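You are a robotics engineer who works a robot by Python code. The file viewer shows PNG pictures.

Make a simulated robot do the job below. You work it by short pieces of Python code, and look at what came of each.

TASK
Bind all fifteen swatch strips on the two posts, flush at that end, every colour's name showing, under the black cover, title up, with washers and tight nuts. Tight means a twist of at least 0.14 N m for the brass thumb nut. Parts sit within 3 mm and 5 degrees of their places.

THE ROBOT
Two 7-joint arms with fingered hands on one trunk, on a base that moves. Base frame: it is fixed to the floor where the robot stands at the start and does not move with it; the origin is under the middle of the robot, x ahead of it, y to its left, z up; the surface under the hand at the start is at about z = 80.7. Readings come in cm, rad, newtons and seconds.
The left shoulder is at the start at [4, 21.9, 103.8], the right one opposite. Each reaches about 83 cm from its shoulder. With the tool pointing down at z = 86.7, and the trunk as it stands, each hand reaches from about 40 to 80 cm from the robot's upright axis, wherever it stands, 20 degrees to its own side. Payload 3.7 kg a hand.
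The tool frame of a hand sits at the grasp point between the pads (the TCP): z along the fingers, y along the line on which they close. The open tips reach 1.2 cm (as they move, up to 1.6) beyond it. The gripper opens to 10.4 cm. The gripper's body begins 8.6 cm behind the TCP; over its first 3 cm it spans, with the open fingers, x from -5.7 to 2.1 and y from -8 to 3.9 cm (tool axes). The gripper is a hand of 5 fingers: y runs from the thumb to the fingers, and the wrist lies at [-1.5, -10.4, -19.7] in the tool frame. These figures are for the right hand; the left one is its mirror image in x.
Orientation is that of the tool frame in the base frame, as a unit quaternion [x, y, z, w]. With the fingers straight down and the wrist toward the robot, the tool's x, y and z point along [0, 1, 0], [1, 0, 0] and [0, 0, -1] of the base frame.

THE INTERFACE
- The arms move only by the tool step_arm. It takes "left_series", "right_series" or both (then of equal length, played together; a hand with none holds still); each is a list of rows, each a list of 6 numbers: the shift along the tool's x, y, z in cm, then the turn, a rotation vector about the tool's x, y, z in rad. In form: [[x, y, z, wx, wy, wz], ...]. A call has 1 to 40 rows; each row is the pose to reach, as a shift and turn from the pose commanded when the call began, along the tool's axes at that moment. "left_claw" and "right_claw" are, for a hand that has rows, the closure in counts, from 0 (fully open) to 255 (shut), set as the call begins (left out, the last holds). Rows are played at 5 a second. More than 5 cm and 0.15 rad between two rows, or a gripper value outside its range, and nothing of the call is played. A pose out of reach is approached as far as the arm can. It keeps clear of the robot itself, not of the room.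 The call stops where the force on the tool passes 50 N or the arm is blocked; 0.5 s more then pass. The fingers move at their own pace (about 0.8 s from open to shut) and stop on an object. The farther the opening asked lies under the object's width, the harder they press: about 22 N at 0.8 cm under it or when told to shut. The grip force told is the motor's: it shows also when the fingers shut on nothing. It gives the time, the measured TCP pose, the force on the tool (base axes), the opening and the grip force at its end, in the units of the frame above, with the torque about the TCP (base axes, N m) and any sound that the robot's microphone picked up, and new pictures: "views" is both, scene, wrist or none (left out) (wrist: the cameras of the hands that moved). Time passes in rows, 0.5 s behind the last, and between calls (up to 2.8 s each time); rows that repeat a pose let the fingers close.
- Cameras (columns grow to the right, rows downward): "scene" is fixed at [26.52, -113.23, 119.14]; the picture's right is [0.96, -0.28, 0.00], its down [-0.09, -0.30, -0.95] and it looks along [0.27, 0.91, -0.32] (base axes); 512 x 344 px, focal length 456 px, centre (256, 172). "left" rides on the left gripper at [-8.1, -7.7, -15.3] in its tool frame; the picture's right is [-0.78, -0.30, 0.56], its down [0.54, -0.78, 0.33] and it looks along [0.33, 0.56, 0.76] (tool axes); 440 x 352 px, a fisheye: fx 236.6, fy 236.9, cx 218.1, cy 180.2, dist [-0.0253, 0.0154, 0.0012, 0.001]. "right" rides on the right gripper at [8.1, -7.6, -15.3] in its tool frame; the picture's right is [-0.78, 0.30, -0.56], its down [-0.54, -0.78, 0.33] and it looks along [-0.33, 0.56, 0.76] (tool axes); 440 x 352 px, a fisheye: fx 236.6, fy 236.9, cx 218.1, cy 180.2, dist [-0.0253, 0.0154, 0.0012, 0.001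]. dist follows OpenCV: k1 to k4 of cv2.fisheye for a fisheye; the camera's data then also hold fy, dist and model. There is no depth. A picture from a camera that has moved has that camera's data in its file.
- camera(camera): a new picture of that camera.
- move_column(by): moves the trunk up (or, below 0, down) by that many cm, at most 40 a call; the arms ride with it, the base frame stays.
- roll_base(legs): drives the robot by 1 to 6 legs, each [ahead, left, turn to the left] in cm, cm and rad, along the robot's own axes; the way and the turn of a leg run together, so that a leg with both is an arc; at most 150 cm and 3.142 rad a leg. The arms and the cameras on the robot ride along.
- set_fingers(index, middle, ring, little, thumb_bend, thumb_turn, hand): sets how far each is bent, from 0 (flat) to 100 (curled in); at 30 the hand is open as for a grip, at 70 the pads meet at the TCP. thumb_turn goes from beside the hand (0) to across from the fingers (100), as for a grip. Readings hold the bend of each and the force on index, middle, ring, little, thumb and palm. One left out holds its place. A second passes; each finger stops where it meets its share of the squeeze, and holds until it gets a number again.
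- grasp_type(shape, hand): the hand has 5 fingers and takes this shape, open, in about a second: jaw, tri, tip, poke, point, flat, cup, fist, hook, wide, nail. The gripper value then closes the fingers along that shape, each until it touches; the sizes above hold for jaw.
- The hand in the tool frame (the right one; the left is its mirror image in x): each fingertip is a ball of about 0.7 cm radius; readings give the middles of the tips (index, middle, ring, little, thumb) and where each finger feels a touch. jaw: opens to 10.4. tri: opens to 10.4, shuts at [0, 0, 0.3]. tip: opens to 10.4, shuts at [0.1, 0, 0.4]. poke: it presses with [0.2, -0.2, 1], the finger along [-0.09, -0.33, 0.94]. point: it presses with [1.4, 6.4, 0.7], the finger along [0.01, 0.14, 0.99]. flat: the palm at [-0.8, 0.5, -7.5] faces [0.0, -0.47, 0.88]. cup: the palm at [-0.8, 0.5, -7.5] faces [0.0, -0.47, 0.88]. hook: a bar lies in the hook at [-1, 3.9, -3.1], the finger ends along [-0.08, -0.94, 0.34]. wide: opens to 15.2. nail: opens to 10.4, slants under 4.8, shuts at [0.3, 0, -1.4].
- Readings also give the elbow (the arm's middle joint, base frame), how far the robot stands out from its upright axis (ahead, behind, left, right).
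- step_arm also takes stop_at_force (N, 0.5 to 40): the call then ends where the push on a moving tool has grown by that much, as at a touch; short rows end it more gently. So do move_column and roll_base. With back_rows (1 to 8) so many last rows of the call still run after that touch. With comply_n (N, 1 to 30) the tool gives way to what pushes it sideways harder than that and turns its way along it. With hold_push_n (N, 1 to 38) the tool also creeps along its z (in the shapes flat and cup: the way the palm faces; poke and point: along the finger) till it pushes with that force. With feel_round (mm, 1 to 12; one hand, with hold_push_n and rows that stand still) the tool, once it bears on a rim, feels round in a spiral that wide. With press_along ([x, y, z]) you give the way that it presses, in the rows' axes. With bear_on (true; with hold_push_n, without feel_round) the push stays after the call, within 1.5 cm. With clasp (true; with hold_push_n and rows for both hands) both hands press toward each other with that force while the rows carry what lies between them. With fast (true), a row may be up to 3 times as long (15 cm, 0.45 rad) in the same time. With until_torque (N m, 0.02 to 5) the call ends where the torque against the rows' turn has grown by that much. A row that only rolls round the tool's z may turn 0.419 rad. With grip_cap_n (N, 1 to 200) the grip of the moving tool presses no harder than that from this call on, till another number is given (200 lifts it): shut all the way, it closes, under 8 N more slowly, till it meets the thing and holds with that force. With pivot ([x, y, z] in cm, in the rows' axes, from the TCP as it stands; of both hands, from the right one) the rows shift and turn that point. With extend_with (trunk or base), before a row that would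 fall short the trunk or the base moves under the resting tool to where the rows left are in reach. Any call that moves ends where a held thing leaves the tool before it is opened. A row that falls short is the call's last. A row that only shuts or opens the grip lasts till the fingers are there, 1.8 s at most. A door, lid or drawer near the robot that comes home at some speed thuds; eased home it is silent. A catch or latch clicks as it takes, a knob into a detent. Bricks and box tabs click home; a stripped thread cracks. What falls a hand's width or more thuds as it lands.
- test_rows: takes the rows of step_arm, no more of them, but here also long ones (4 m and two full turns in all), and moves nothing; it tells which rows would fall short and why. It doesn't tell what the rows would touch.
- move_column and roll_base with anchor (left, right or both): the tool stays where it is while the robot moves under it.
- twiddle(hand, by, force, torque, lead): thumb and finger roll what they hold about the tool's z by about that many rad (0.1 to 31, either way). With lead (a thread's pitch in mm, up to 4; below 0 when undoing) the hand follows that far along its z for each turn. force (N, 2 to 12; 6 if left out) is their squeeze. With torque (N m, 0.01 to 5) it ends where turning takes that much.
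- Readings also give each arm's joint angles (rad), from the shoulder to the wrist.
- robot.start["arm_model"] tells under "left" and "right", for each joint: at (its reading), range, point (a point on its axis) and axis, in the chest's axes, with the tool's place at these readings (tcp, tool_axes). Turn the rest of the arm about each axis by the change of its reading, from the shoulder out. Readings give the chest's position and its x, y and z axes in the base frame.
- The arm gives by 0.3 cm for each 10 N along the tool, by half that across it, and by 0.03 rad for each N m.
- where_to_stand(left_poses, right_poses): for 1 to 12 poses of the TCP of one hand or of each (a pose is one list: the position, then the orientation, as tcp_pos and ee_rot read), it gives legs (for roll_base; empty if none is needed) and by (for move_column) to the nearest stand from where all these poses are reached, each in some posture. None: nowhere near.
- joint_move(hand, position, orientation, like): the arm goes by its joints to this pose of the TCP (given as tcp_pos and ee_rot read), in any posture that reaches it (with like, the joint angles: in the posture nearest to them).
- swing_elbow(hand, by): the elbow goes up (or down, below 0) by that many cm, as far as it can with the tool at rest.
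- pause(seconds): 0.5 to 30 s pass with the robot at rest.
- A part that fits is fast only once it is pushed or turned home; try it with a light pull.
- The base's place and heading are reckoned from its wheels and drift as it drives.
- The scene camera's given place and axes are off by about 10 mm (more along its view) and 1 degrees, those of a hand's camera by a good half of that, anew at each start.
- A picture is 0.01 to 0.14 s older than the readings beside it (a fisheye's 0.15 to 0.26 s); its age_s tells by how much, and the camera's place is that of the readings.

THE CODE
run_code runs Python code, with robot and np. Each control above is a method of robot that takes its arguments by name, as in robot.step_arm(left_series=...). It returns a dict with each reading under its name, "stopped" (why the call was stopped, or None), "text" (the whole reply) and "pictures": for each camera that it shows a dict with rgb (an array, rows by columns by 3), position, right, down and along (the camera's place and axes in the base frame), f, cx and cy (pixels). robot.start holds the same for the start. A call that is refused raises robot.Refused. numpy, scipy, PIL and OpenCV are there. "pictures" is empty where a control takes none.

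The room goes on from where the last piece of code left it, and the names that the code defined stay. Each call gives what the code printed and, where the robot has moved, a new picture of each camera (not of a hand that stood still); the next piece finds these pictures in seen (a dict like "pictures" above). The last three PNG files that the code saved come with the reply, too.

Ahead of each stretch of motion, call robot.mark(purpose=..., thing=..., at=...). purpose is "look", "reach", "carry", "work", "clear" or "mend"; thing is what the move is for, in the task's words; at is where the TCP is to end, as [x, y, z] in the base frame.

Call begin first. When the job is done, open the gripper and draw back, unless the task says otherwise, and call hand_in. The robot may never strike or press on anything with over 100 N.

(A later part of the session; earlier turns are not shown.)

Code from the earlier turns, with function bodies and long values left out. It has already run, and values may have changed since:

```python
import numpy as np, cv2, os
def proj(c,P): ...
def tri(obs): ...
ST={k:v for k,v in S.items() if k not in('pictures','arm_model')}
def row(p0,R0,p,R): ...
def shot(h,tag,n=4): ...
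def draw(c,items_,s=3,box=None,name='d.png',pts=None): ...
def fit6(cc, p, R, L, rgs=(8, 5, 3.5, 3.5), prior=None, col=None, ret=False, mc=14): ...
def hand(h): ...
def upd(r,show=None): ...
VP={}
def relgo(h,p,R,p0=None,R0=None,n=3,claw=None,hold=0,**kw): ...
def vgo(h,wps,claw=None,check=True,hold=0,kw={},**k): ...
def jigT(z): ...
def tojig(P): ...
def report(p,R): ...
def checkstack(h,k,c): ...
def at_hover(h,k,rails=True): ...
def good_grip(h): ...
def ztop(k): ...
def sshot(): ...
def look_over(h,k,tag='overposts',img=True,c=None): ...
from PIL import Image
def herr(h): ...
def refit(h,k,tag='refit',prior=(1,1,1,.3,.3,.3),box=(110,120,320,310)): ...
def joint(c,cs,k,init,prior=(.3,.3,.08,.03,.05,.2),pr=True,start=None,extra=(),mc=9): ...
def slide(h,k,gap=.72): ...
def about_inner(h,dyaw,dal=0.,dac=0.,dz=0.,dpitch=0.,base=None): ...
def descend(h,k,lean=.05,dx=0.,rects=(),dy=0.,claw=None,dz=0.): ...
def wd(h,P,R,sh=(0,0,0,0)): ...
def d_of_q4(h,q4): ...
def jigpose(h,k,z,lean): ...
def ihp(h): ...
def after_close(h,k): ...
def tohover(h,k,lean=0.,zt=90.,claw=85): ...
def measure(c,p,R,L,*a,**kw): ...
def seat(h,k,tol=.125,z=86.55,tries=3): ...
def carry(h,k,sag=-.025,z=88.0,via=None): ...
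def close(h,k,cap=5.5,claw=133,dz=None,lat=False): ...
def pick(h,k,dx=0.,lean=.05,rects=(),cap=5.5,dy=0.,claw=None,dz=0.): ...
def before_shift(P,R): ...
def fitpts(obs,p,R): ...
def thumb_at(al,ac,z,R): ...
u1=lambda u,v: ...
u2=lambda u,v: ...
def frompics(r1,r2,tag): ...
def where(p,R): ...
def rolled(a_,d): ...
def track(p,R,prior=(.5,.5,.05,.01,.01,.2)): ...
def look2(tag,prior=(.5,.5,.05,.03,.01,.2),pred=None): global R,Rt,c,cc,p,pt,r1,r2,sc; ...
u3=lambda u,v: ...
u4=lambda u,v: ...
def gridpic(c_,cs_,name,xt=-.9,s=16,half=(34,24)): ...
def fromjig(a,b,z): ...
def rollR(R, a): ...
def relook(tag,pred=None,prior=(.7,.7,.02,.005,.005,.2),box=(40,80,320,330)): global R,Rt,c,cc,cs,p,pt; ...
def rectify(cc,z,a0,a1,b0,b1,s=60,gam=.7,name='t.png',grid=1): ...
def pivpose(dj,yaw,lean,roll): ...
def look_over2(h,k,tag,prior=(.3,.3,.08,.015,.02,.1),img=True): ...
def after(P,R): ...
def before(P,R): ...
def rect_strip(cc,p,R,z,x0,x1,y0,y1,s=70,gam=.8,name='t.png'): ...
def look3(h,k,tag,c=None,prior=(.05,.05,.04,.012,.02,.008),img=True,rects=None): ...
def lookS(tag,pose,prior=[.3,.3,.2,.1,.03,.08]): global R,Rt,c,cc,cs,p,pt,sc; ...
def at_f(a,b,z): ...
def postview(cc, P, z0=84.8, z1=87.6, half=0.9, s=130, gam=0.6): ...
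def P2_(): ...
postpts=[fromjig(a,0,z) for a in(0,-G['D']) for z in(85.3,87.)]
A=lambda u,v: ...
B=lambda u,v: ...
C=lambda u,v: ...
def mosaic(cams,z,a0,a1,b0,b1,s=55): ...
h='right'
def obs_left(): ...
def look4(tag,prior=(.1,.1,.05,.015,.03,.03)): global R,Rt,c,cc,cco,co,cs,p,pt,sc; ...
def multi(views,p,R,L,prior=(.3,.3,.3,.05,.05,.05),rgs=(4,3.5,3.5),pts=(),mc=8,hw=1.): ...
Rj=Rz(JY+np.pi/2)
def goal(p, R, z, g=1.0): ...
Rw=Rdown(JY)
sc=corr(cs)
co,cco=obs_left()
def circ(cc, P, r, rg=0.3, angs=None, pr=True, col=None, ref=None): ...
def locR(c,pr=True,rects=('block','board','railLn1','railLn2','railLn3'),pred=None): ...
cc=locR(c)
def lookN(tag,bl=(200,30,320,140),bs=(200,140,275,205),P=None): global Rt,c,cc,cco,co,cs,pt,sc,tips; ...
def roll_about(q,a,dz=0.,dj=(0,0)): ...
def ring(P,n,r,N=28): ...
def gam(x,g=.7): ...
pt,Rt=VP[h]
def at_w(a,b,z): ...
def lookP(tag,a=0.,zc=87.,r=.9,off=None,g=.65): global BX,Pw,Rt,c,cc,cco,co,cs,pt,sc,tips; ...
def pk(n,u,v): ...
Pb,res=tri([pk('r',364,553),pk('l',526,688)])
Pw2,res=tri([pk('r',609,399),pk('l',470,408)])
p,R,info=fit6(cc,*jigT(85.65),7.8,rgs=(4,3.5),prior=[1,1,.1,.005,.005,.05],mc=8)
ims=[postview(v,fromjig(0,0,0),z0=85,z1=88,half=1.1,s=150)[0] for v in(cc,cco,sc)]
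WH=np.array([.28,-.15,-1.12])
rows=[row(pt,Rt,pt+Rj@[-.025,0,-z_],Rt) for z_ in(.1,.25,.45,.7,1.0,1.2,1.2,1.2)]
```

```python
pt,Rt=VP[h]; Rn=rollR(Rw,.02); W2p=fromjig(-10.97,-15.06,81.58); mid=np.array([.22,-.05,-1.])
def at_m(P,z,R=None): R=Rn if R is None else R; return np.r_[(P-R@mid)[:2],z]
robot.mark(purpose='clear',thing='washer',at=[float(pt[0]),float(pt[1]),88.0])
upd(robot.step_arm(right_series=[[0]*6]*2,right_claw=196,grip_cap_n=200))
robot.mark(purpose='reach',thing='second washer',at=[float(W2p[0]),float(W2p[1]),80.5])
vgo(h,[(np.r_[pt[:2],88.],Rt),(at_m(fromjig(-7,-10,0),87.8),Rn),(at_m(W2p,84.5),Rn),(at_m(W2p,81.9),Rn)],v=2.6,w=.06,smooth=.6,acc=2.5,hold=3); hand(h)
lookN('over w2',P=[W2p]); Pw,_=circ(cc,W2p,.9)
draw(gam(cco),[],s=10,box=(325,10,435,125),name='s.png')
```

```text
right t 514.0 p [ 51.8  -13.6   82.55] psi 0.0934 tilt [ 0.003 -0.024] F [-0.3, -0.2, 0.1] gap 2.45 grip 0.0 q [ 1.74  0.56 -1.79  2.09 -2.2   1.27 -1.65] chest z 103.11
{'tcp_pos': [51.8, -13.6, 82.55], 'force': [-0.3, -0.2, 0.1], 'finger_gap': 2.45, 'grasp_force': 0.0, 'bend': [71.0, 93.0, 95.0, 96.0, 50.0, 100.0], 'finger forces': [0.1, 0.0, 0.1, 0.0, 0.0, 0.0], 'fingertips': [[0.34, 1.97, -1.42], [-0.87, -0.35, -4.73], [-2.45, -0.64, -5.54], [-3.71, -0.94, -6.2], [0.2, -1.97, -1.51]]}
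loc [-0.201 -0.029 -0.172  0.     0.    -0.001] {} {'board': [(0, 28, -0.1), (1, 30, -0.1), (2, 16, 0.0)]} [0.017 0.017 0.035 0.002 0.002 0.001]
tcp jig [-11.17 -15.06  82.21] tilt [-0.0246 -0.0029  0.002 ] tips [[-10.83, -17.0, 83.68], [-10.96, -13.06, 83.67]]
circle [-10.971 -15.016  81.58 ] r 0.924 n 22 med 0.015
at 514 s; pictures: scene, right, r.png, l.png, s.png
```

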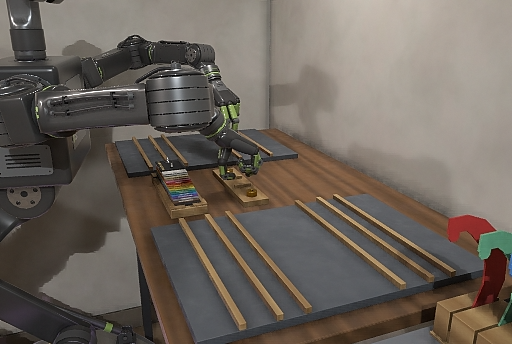

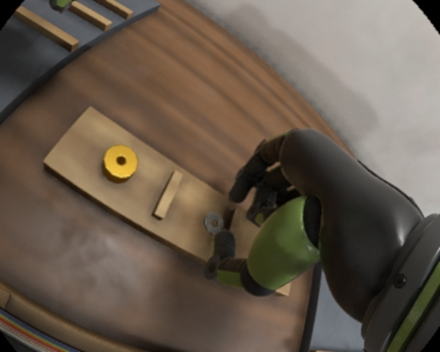

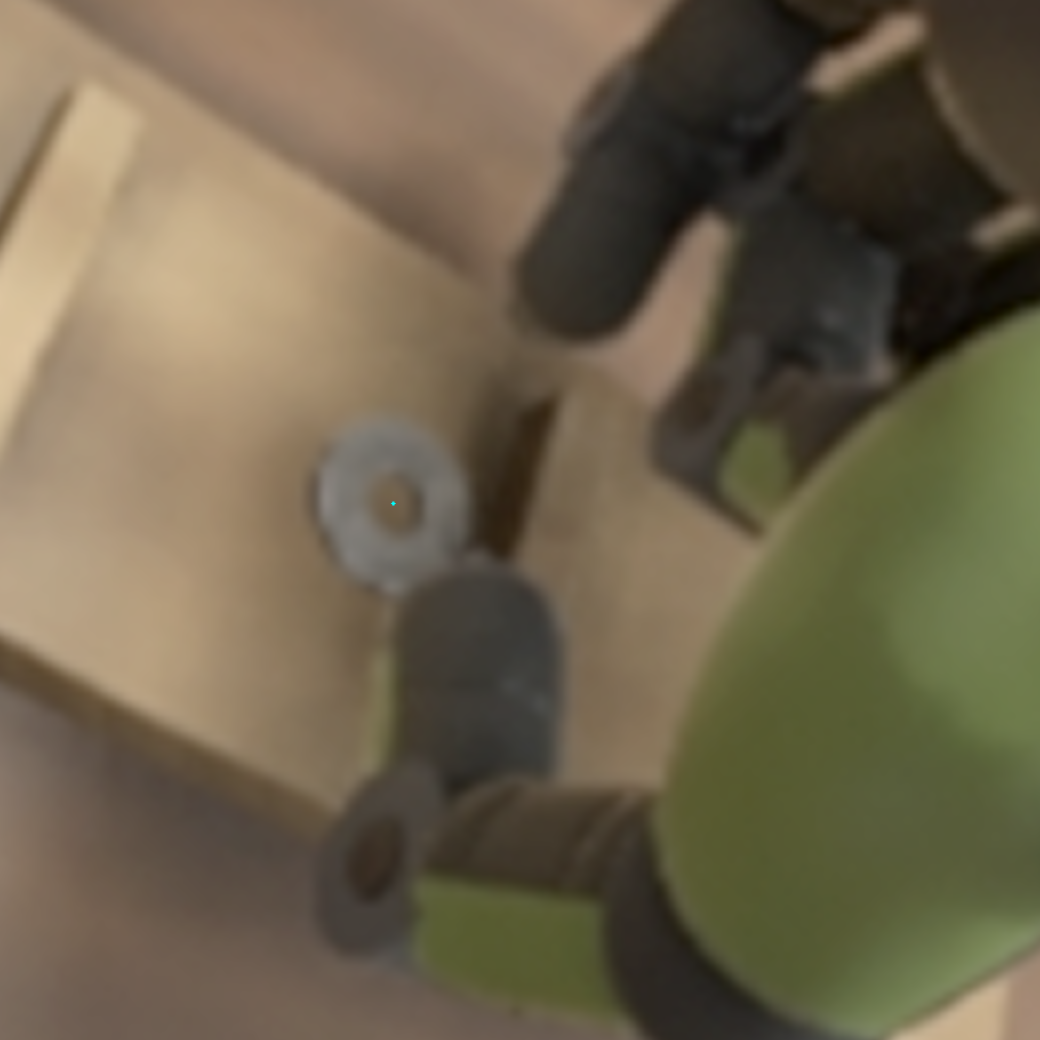

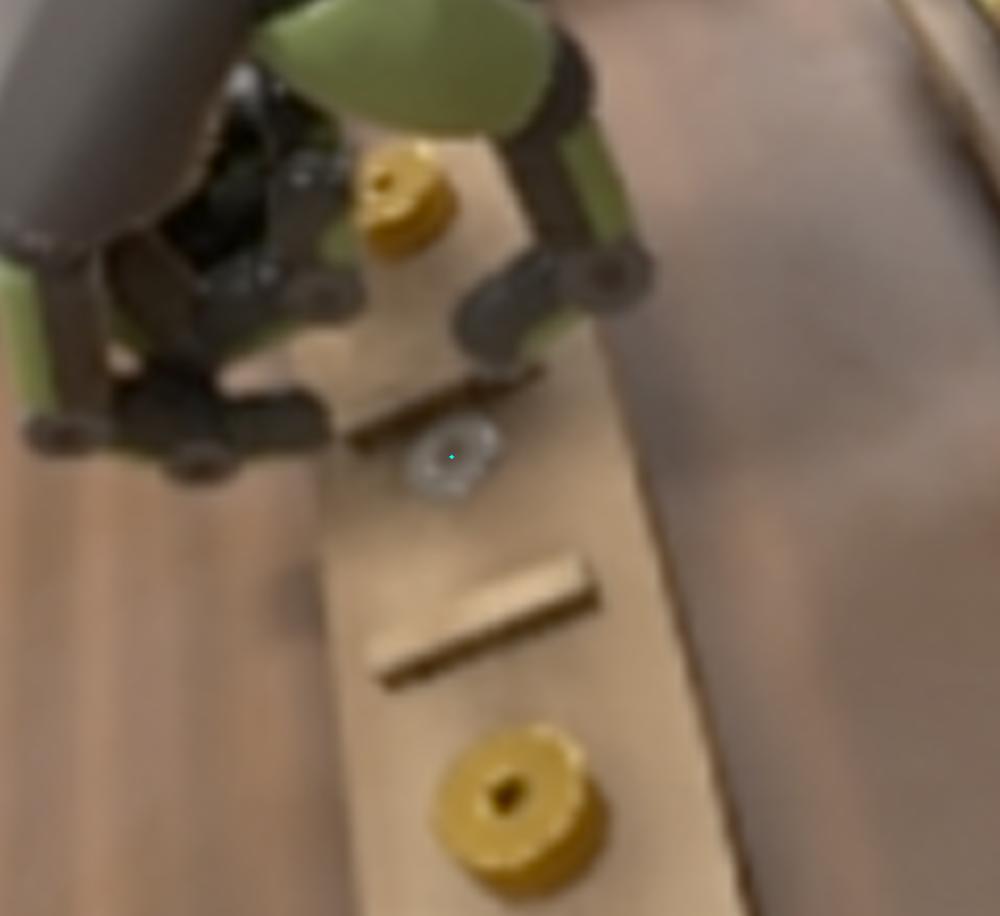

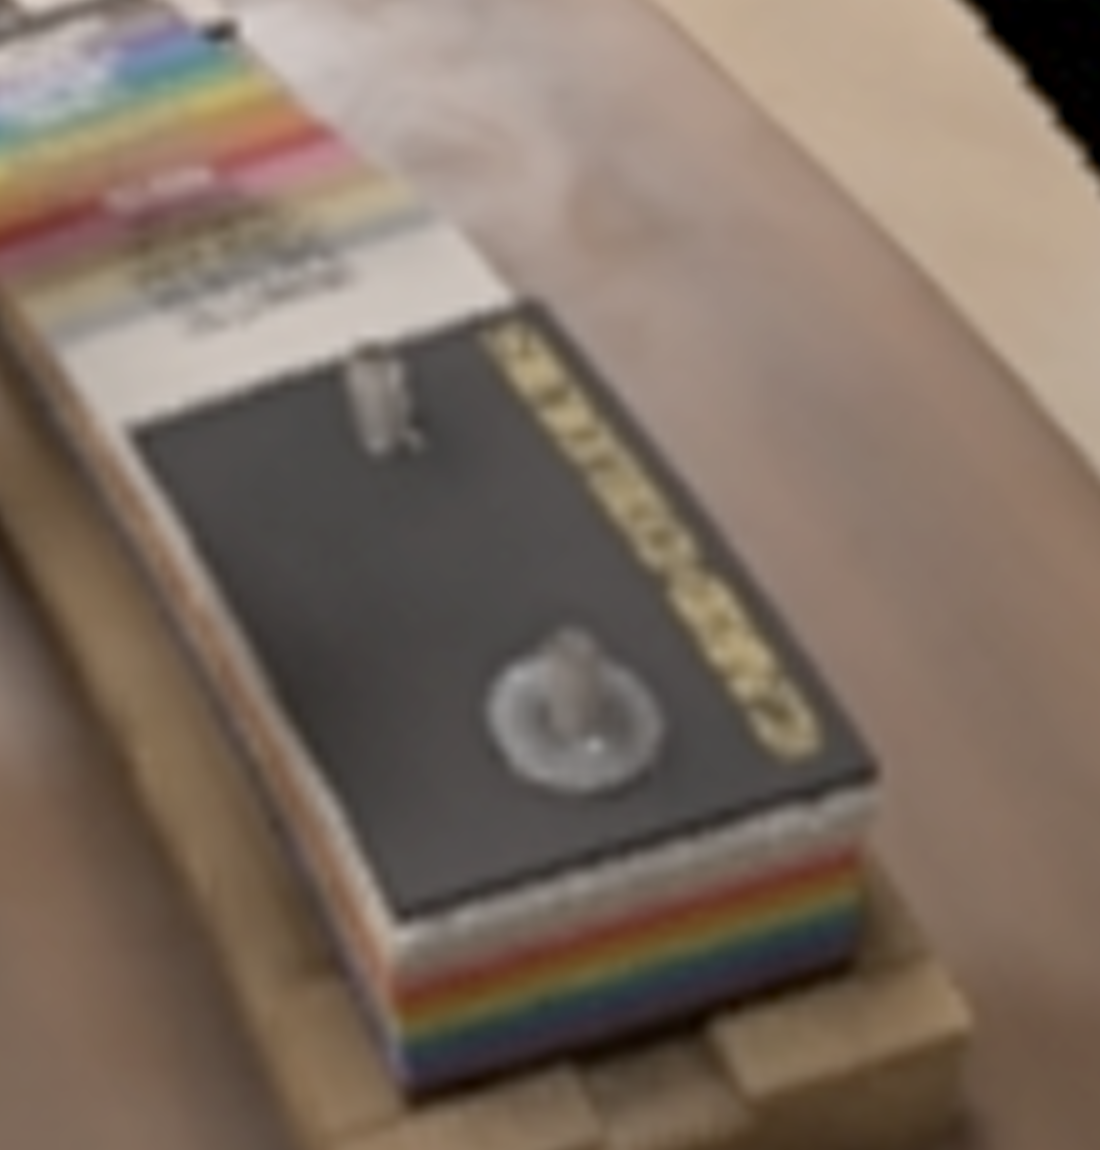

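```python
rows=[row(pt,Rt,np.r_[(pt+Rj@[-.05,0,0])[:2],z_],Rn) for z_ in(81.8,81.3,81.0,80.8,80.65,80.5,80.38,80.26)]
upd(robot.step_arm(right_series=rows,stop_at_force=2.5)); hand(h); lookN('nails at w2',P=[W2p])
```

```text
STOPPED: stopped in row 8 (right hand): the force on the tool changed by as much as was asked; the commanded pose now lies on the row's line, as far along as the tool got
{'tcp_pos': [51.77, -13.64, 80.65], 'force': [-0.4, 0.7, 0.1], 'finger_gap': 2.47, 'grasp_force': 0.1, 'bend': [71.0, 93.0, 95.0, 96.0, 50.0, 100.0], 'finger forces': [0.1, 0.0, 0.1, 0.0, 0.4, 0.0], 'fingertips': [[0.34, 1.97, -1.42], [-0.87, -0.35, -4.73], [-2.45, -0.64, -5.54], [-3.71, -0.94, -6.2], [0.2, -1.97, -1.51]], 'touch': [None, None, None, None, [0.23, -2.01, -0.67]]}
loc [-0.201  0.171 -0.181  0.002  0.004 -0.002] {} {'block': [(0, 14, -0.6)], 'board': [(0, 27, -0.3), (1, 30, -0.4), (2, 16, -0.0), (3, 6, -2.0)]} [0.012 0.012 0.019 0.002 0.002 0.001]
tcp jig [-11.23 -14.94  80.53] tilt [-0.0107  0.0021  0.    ] tips [[-10.9, -16.89, 81.97], [-11.04, -12.95, 82.02]]
touch jig [None, None, None, None, [-11.0, -12.92, 81.18]]
at 516 s; pictures: scene, right, r.png, l.png, s.png
```

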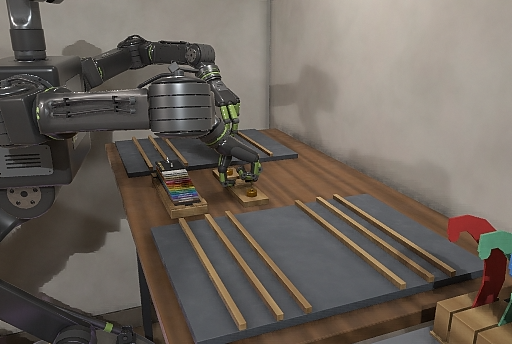

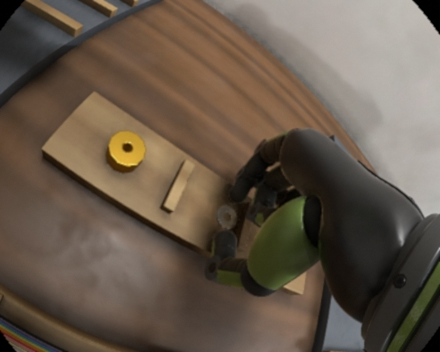

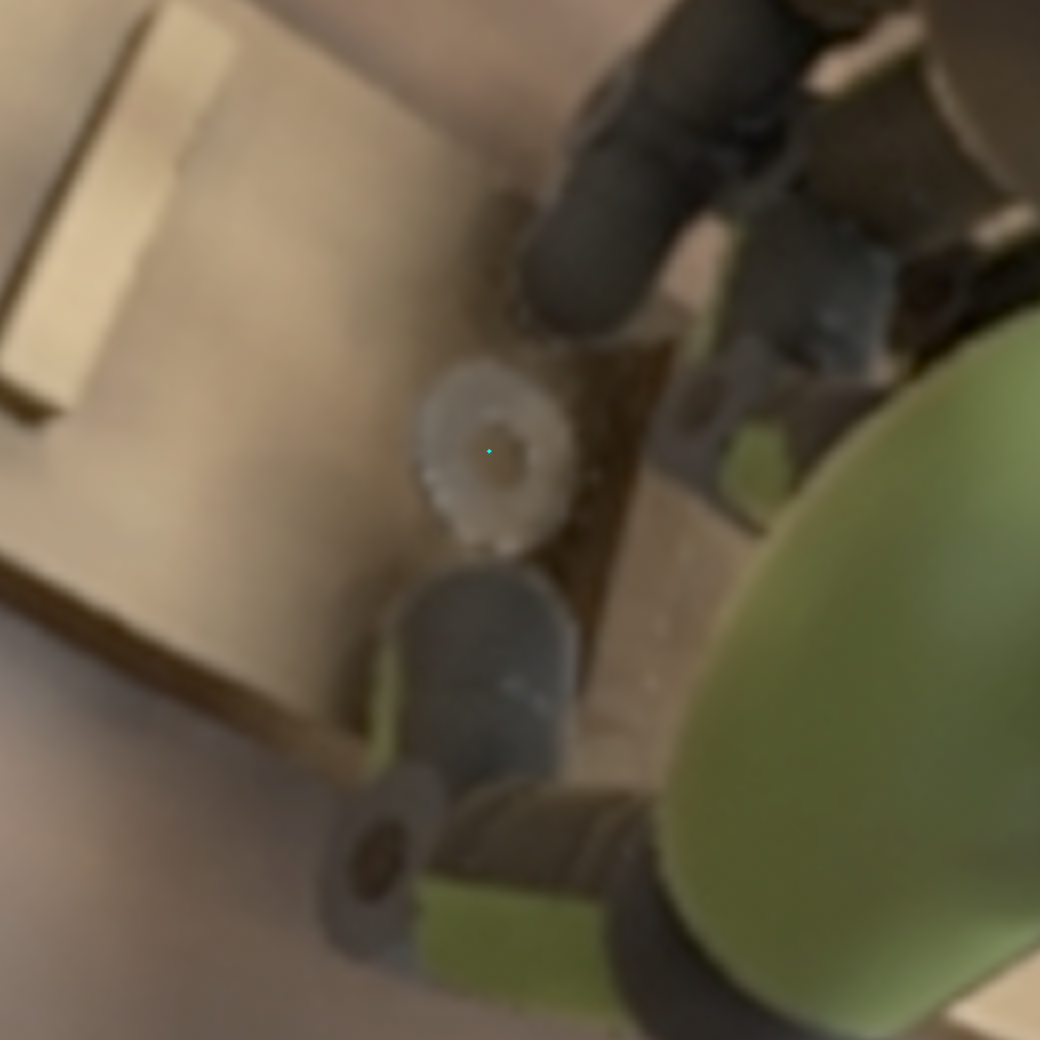

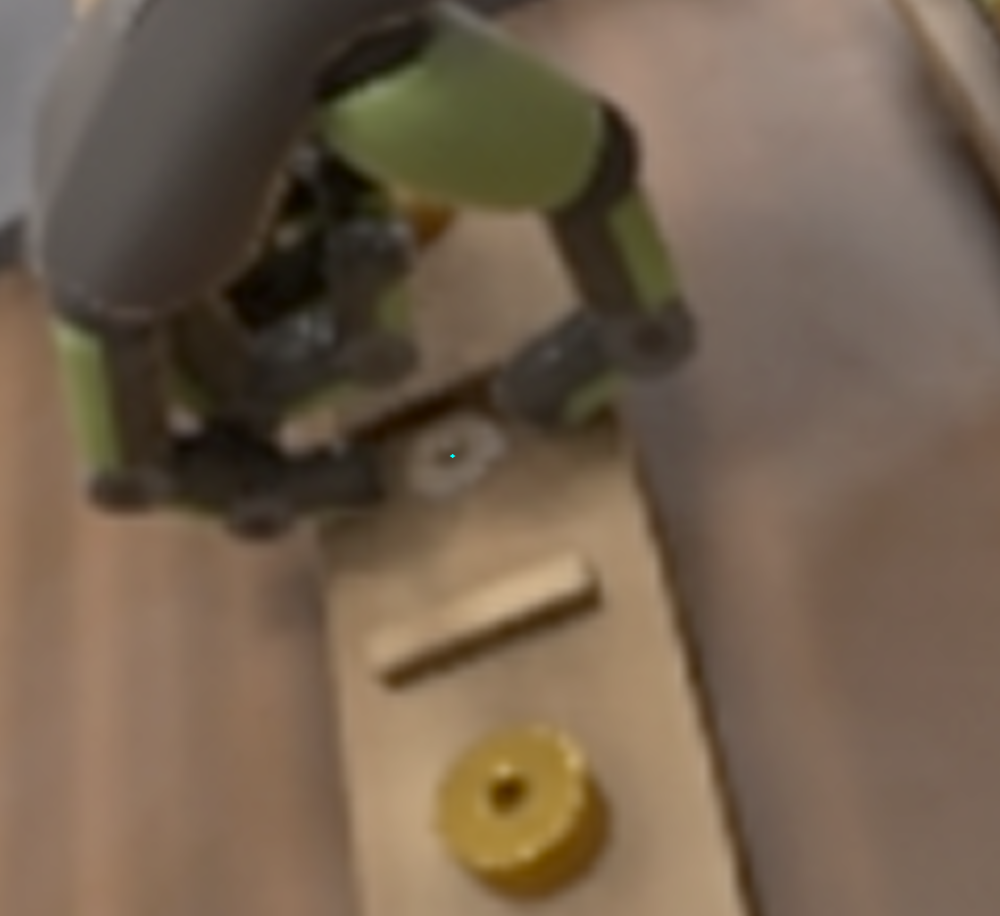

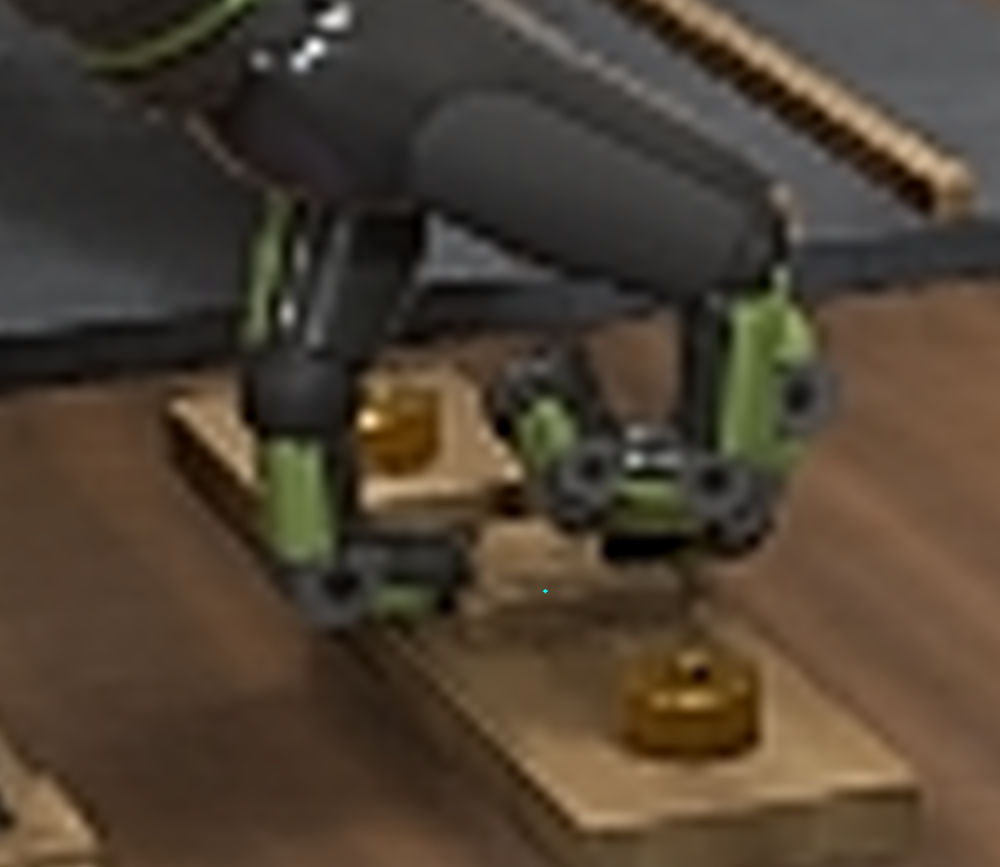

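```python
r=upd(robot.step_arm(right_series=[[0]*6]*7,right_claw=255,grip_cap_n=5,hold_push_n=3)); hand(h)
c=shot(h,'w2 pinched',n=8); cc=locR(c); pt,Rt=VP[h]; f=ST[h+'_finger forces']
Pw,_=circ(cc,W2p,.9,angs=np.r_[np.arange(.096+.9,.096+2.3,.1),np.arange(.096+4.0,.096+5.4,.1),np.arange(-.6,.9,.15)]); print('in tool',np.round(Rt.T@(Pw-pt),3)); Rwash=Rt.copy()
if f[0]>2 and f[4]>2 and .8<ST[h+'_finger_gap']<1.6:
    robot.mark(purpose='carry',thing='second washer',at=[float(x) for x in fromjig(-4.8,0,85.)])
    rows=[row(pt,Rt,pt+[0,0,z_],Rt) for z_ in(.3,.9,1.7,2.2,2.2,2.2)]
    upd(robot.step_arm(right_series=rows)); VP[h]=(pt+[0,0,2.2],Rt); hand(h)
    c=shot(h,'w2 lifted',n=8); cc=locR(c); pt,Rt=VP[h]; co,cco=obs_left()
Pw=pt+Rt@WH; rp=list(ring(Pw,[0,0,1],.9))+[Pw]; u=np.round(proj(cco,Pw)).astype(int)
draw(gam(cc),[],s=20,box=(200,195,250,240),name='r.png',pts=rp); draw(gam(cco),[],s=24,box=(u[0]-20,u[1]-17,u[0]+20,u[1]+17),name='l.png',pts=rp)
```

```text
{'tcp_pos': [51.89, -13.57, 80.79], 'force': [1.0, -0.6, 3.1], 'finger_gap': 1.2, 'grasp_force': 4.9, 'bend': [74.0, 99.0, 100.0, 100.0, 50.0, 100.0], 'finger forces': [5.8, 0.0, 0.0, 0.1, 4.8, 0.0], 'fingertips': [[0.48, 1.23, -1.26], [-0.89, -0.26, -5.57], [-2.5, -0.47, -6.35], [-3.66, -0.54, -6.77], [0.32, -1.54, -1.56]], 'touch': [[0.42, 0.95, -0.7], None, None, None, [0.31, -1.02, -0.75]]}
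loc [-0.288  0.033 -0.131  0.002  0.004 -0.001] {} {'block': [(0, 13, -0.7)], 'board': [(0, 26, -0.3), (1, 29, -0.4), (2, 16, -0.1), (3, 6, -2.2)]} [0.012 0.012 0.02  0.002 0.002 0.001]
circle [-10.899 -14.93   81.58 ] r 0.886 n 15 med 0.009
in tool [ 0.312 -0.124 -1.021]
{'tcp_pos': [51.82, -13.53, 82.87], 'force': [-0.3, -0.2, -1.5], 'finger_gap': 1.16, 'grasp_force': 5.1, 'bend': [73.0, 99.0, 100.0, 100.0, 50.0, 100.0], 'finger forces': [3.7, 0.1, 0.0, 0.1, 3.8, 0.0], 'fingertips': [[0.48, 1.23, -1.26], [-0.87, -0.2, -5.76], [-2.5, -0.47, -6.35], [-3.66, -0.54, -6.77], [0.32, -1.54, -1.56]], 'touch': [[0.3, 0.82, -0.72], None, None, None, [0.29, -1.02, -0.8]]}
loc [-0.215  0.14  -0.301  0.     0.001 -0.002] {} {'board': [(0, 29, -0.1), (1, 31, -0.1), (2, 16, 0.1)]} [0.016 0.018 0.035 0.002 0.002 0.001]
at 520 s; pictures: scene, right, r.png, l.png
```

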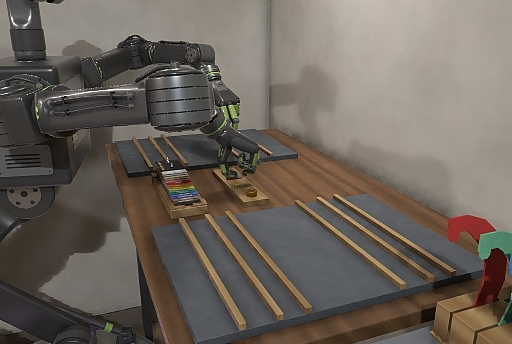

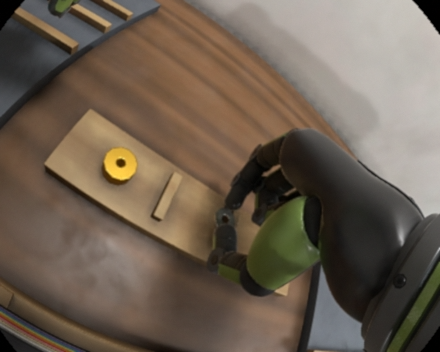

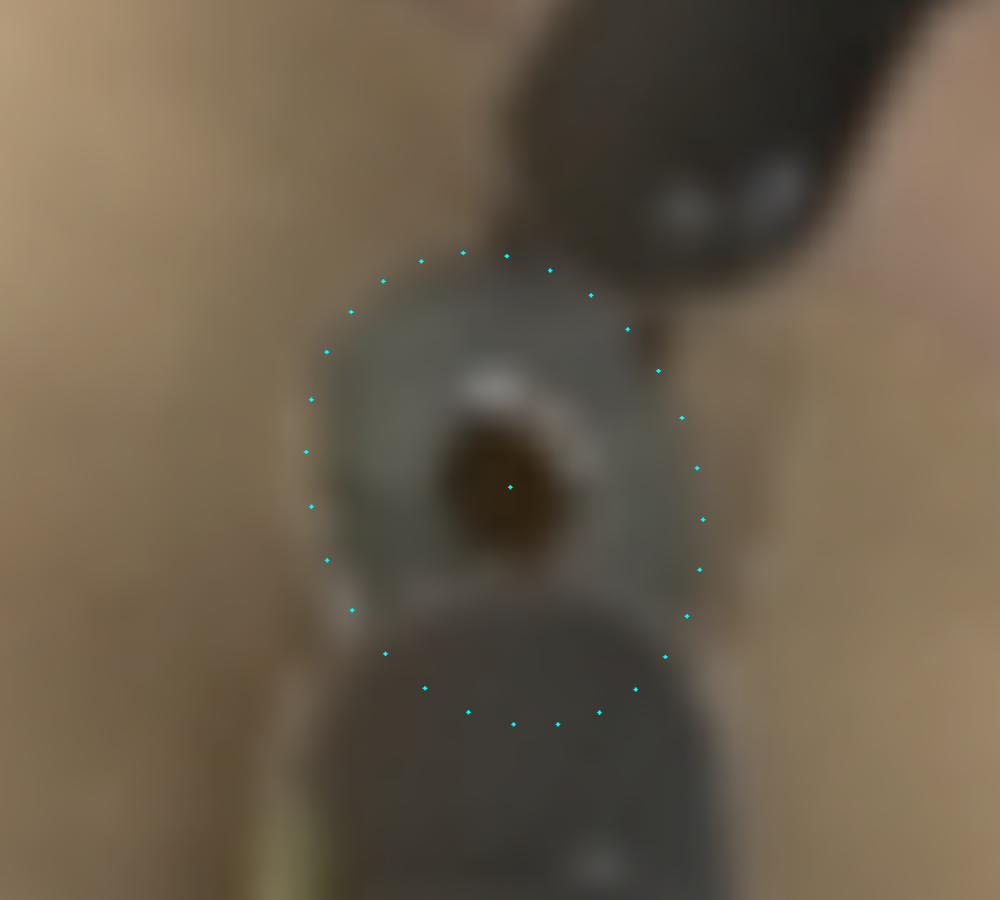

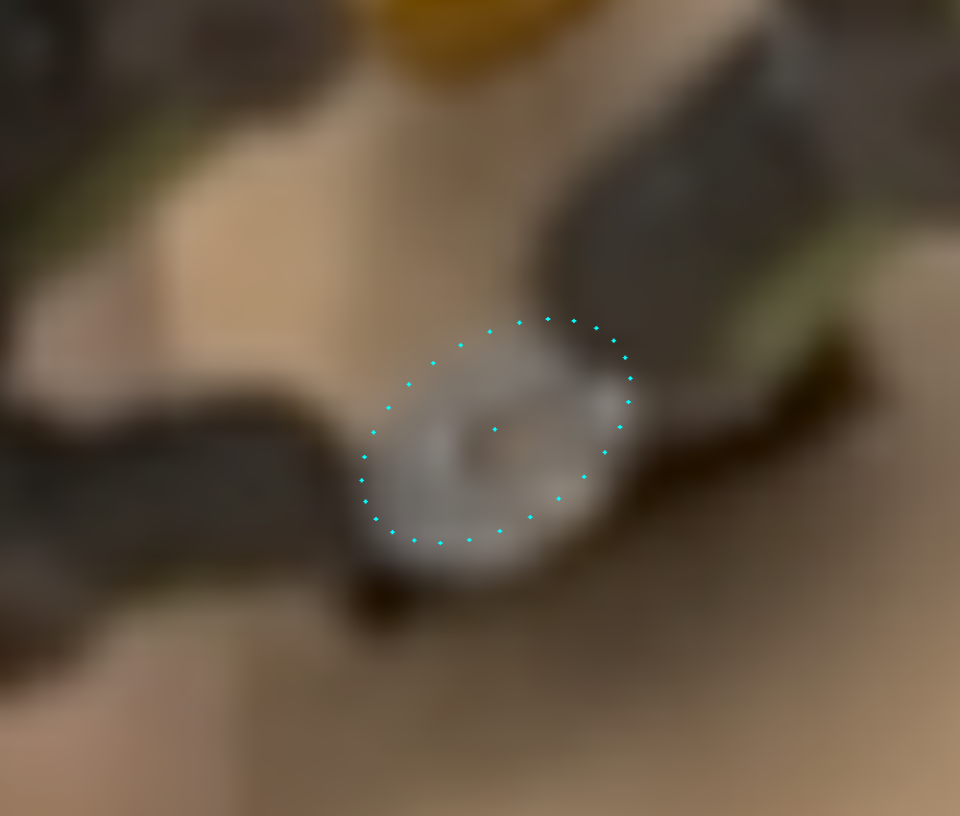

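```python
h='right'
robot.mark(purpose='carry',thing='second washer',at=[float(x) for x in at_w(-4.79,0,87.3)])
r=vgo(h,[(at_w(-9.5,-13,87.6),Rwash),(at_w(-7,-9,88.8),Rwash),(at_w(-4.79,-.6,88.7),Rwash),(at_w(-4.79,0,87.65),Rwash)],hold=3)
hand(h)
lookP('w2a',a=-4.79)
```

```text
right t 521.8 p [36.26 -9.12 86.74] psi 0.0948 tilt [ 0.002 -0.015] F [0.3, 0.6, -0.6] gap 1.16 grip 4.7 q [ 1.88  0.35 -1.65  2.5  -1.98  1.62 -1.16] chest z 103.05
{'tcp_pos': [36.26, -9.12, 86.74], 'force': [0.3, 0.6, -0.6], 'finger_gap': 1.16, 'grasp_force': 4.7, 'bend': [73.0, 99.0, 100.0, 100.0, 50.0, 100.0], 'finger forces': [3.7, 0.1, 0.0, 0.1, 3.7, 0.0], 'fingertips': [[0.48, 1.23, -1.26], [-0.87, -0.2, -5.76], [-2.5, -0.47, -6.35], [-3.66, -0.54, -6.77], [0.32, -1.54, -1.56]], 'touch': [[0.26, 0.82, -0.71], None, None, None, [0.26, -0.93, -0.84]]}
loc [-0.249  0.101 -0.075  0.001  0.001 -0.004] {} {'block': [(2, 14, 0.2), (3, 6, 0.1)], 'board': [(0, 28, 0.1), (1, 20, 0.3), (2, 16, -0.2)], 'railLn1': [(0, 14, -0.1)], 'railLn2': [(0, 29, 0.0)], 'railLn3': [(0, 37, 0.0)]} [0.021 0.012 0.025 0.001 0.001 0.001]
part (jig, from post) [-0.15   0.007 87.722] tilt [-0.0143  0.0004  0.0044]
at 522 s; pictures: scene, right, r.png, l.png, s.png
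```

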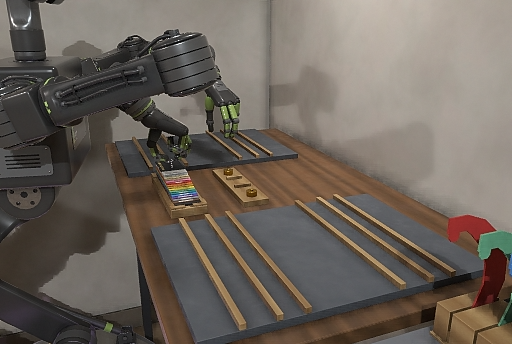

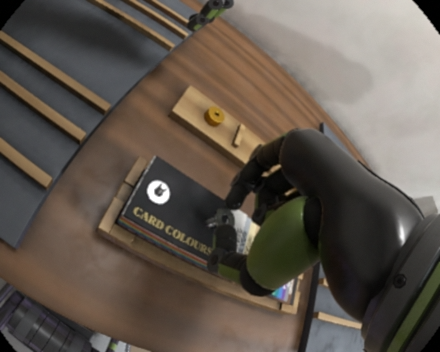

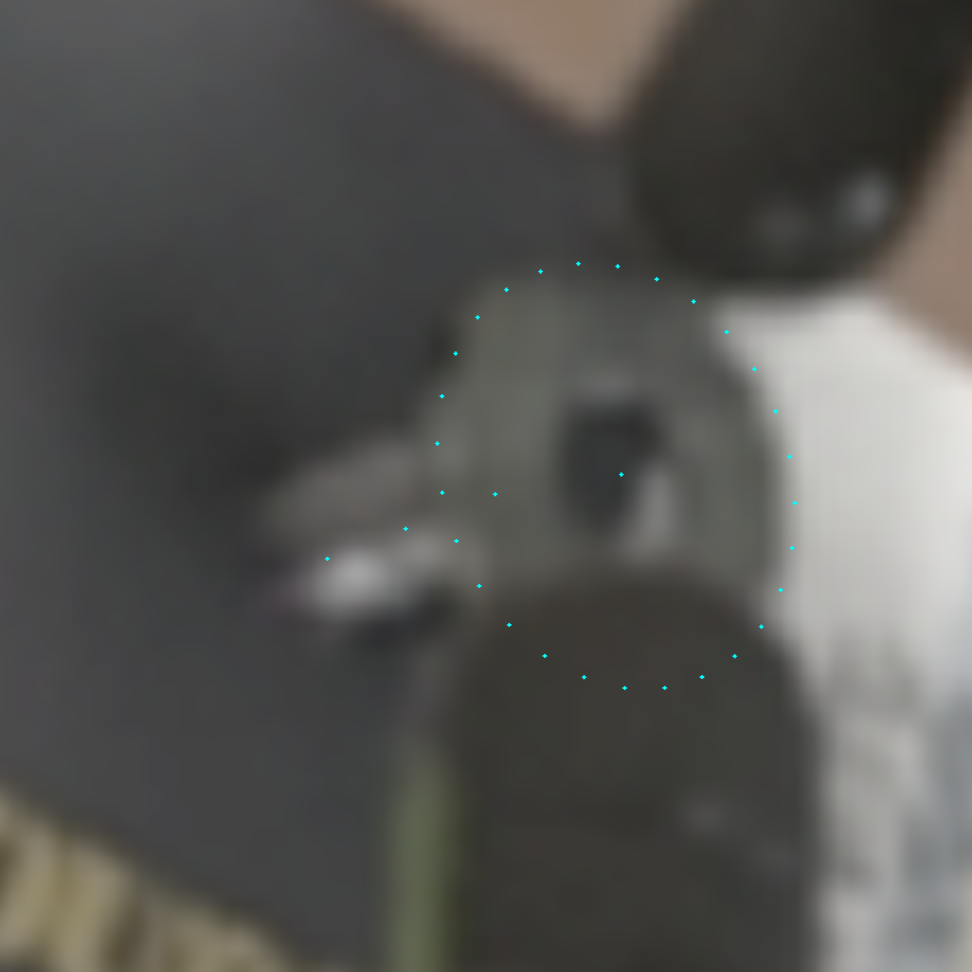

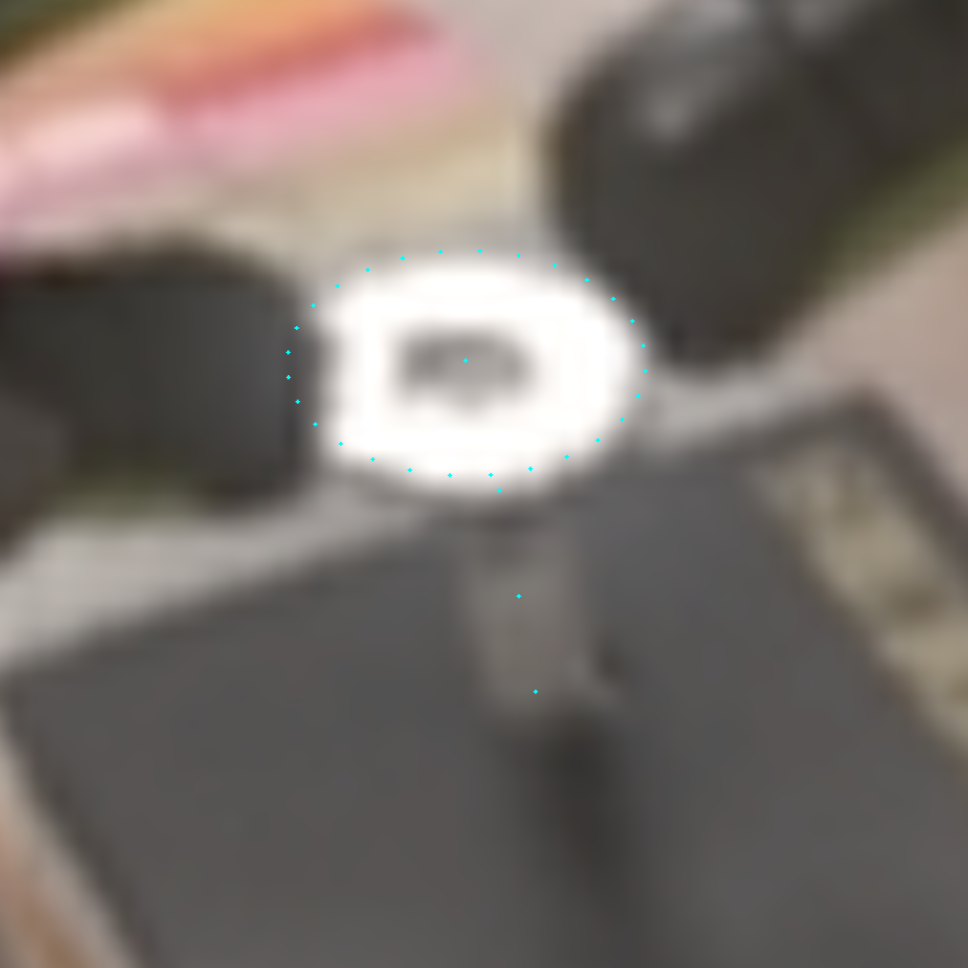

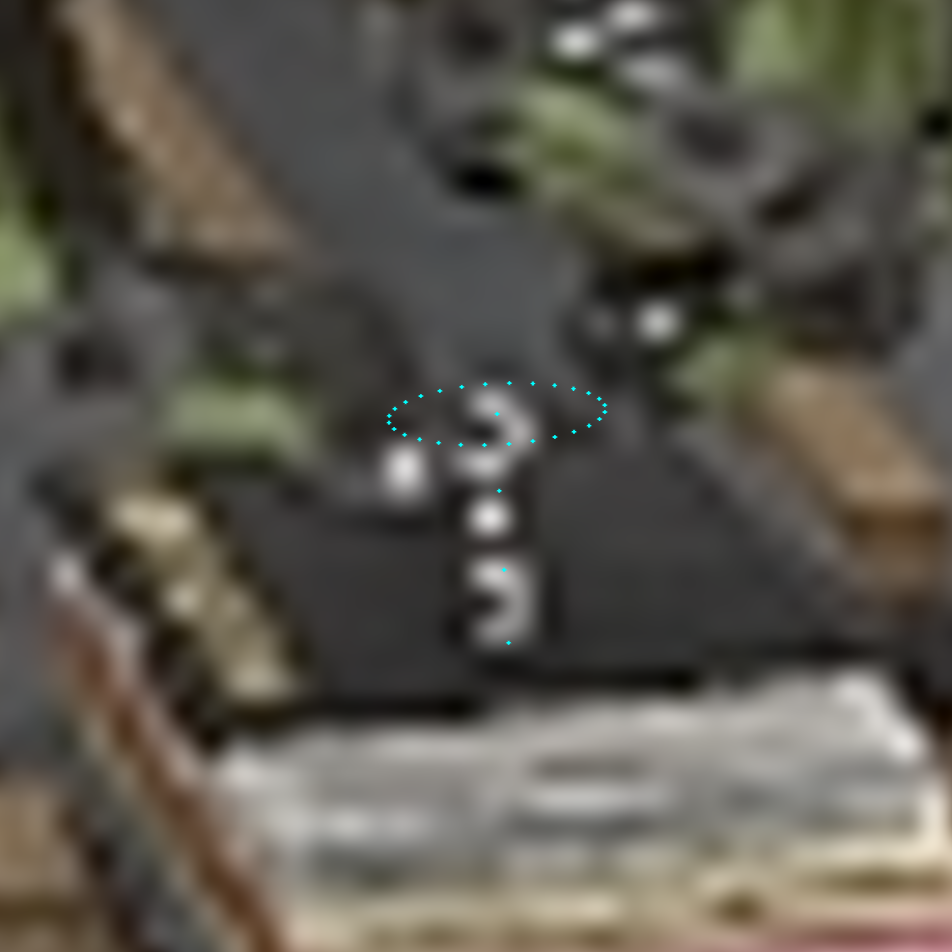

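```python
pt,Rt=VP[h]
r=relgo(h,fromjig(-4.79,.04,87.3)-Rt@WH,Rt,n=3,hold=3)
lookP('w2b',a=-4.79)
```

```text
loc [-0.3    0.072 -0.104 -0.     0.002 -0.003] {} {'block': [(2, 14, 0.1), (3, 10, 0.1)], 'board': [(0, 28, 0.1), (1, 20, 0.3), (2, 16, -0.1)], 'railLn1': [(0, 14, -0.0)], 'railLn2': [(0, 30, -0.0)], 'railLn3': [(0, 37, 0.0)]} [0.02  0.012 0.022 0.001 0.001 0.001]
part (jig, from post) [ 0.036  0.075 87.237] tilt [-0.0135  0.0001  0.0043]
at 523 s; pictures: scene, right, r.png, l.png, s.png
```

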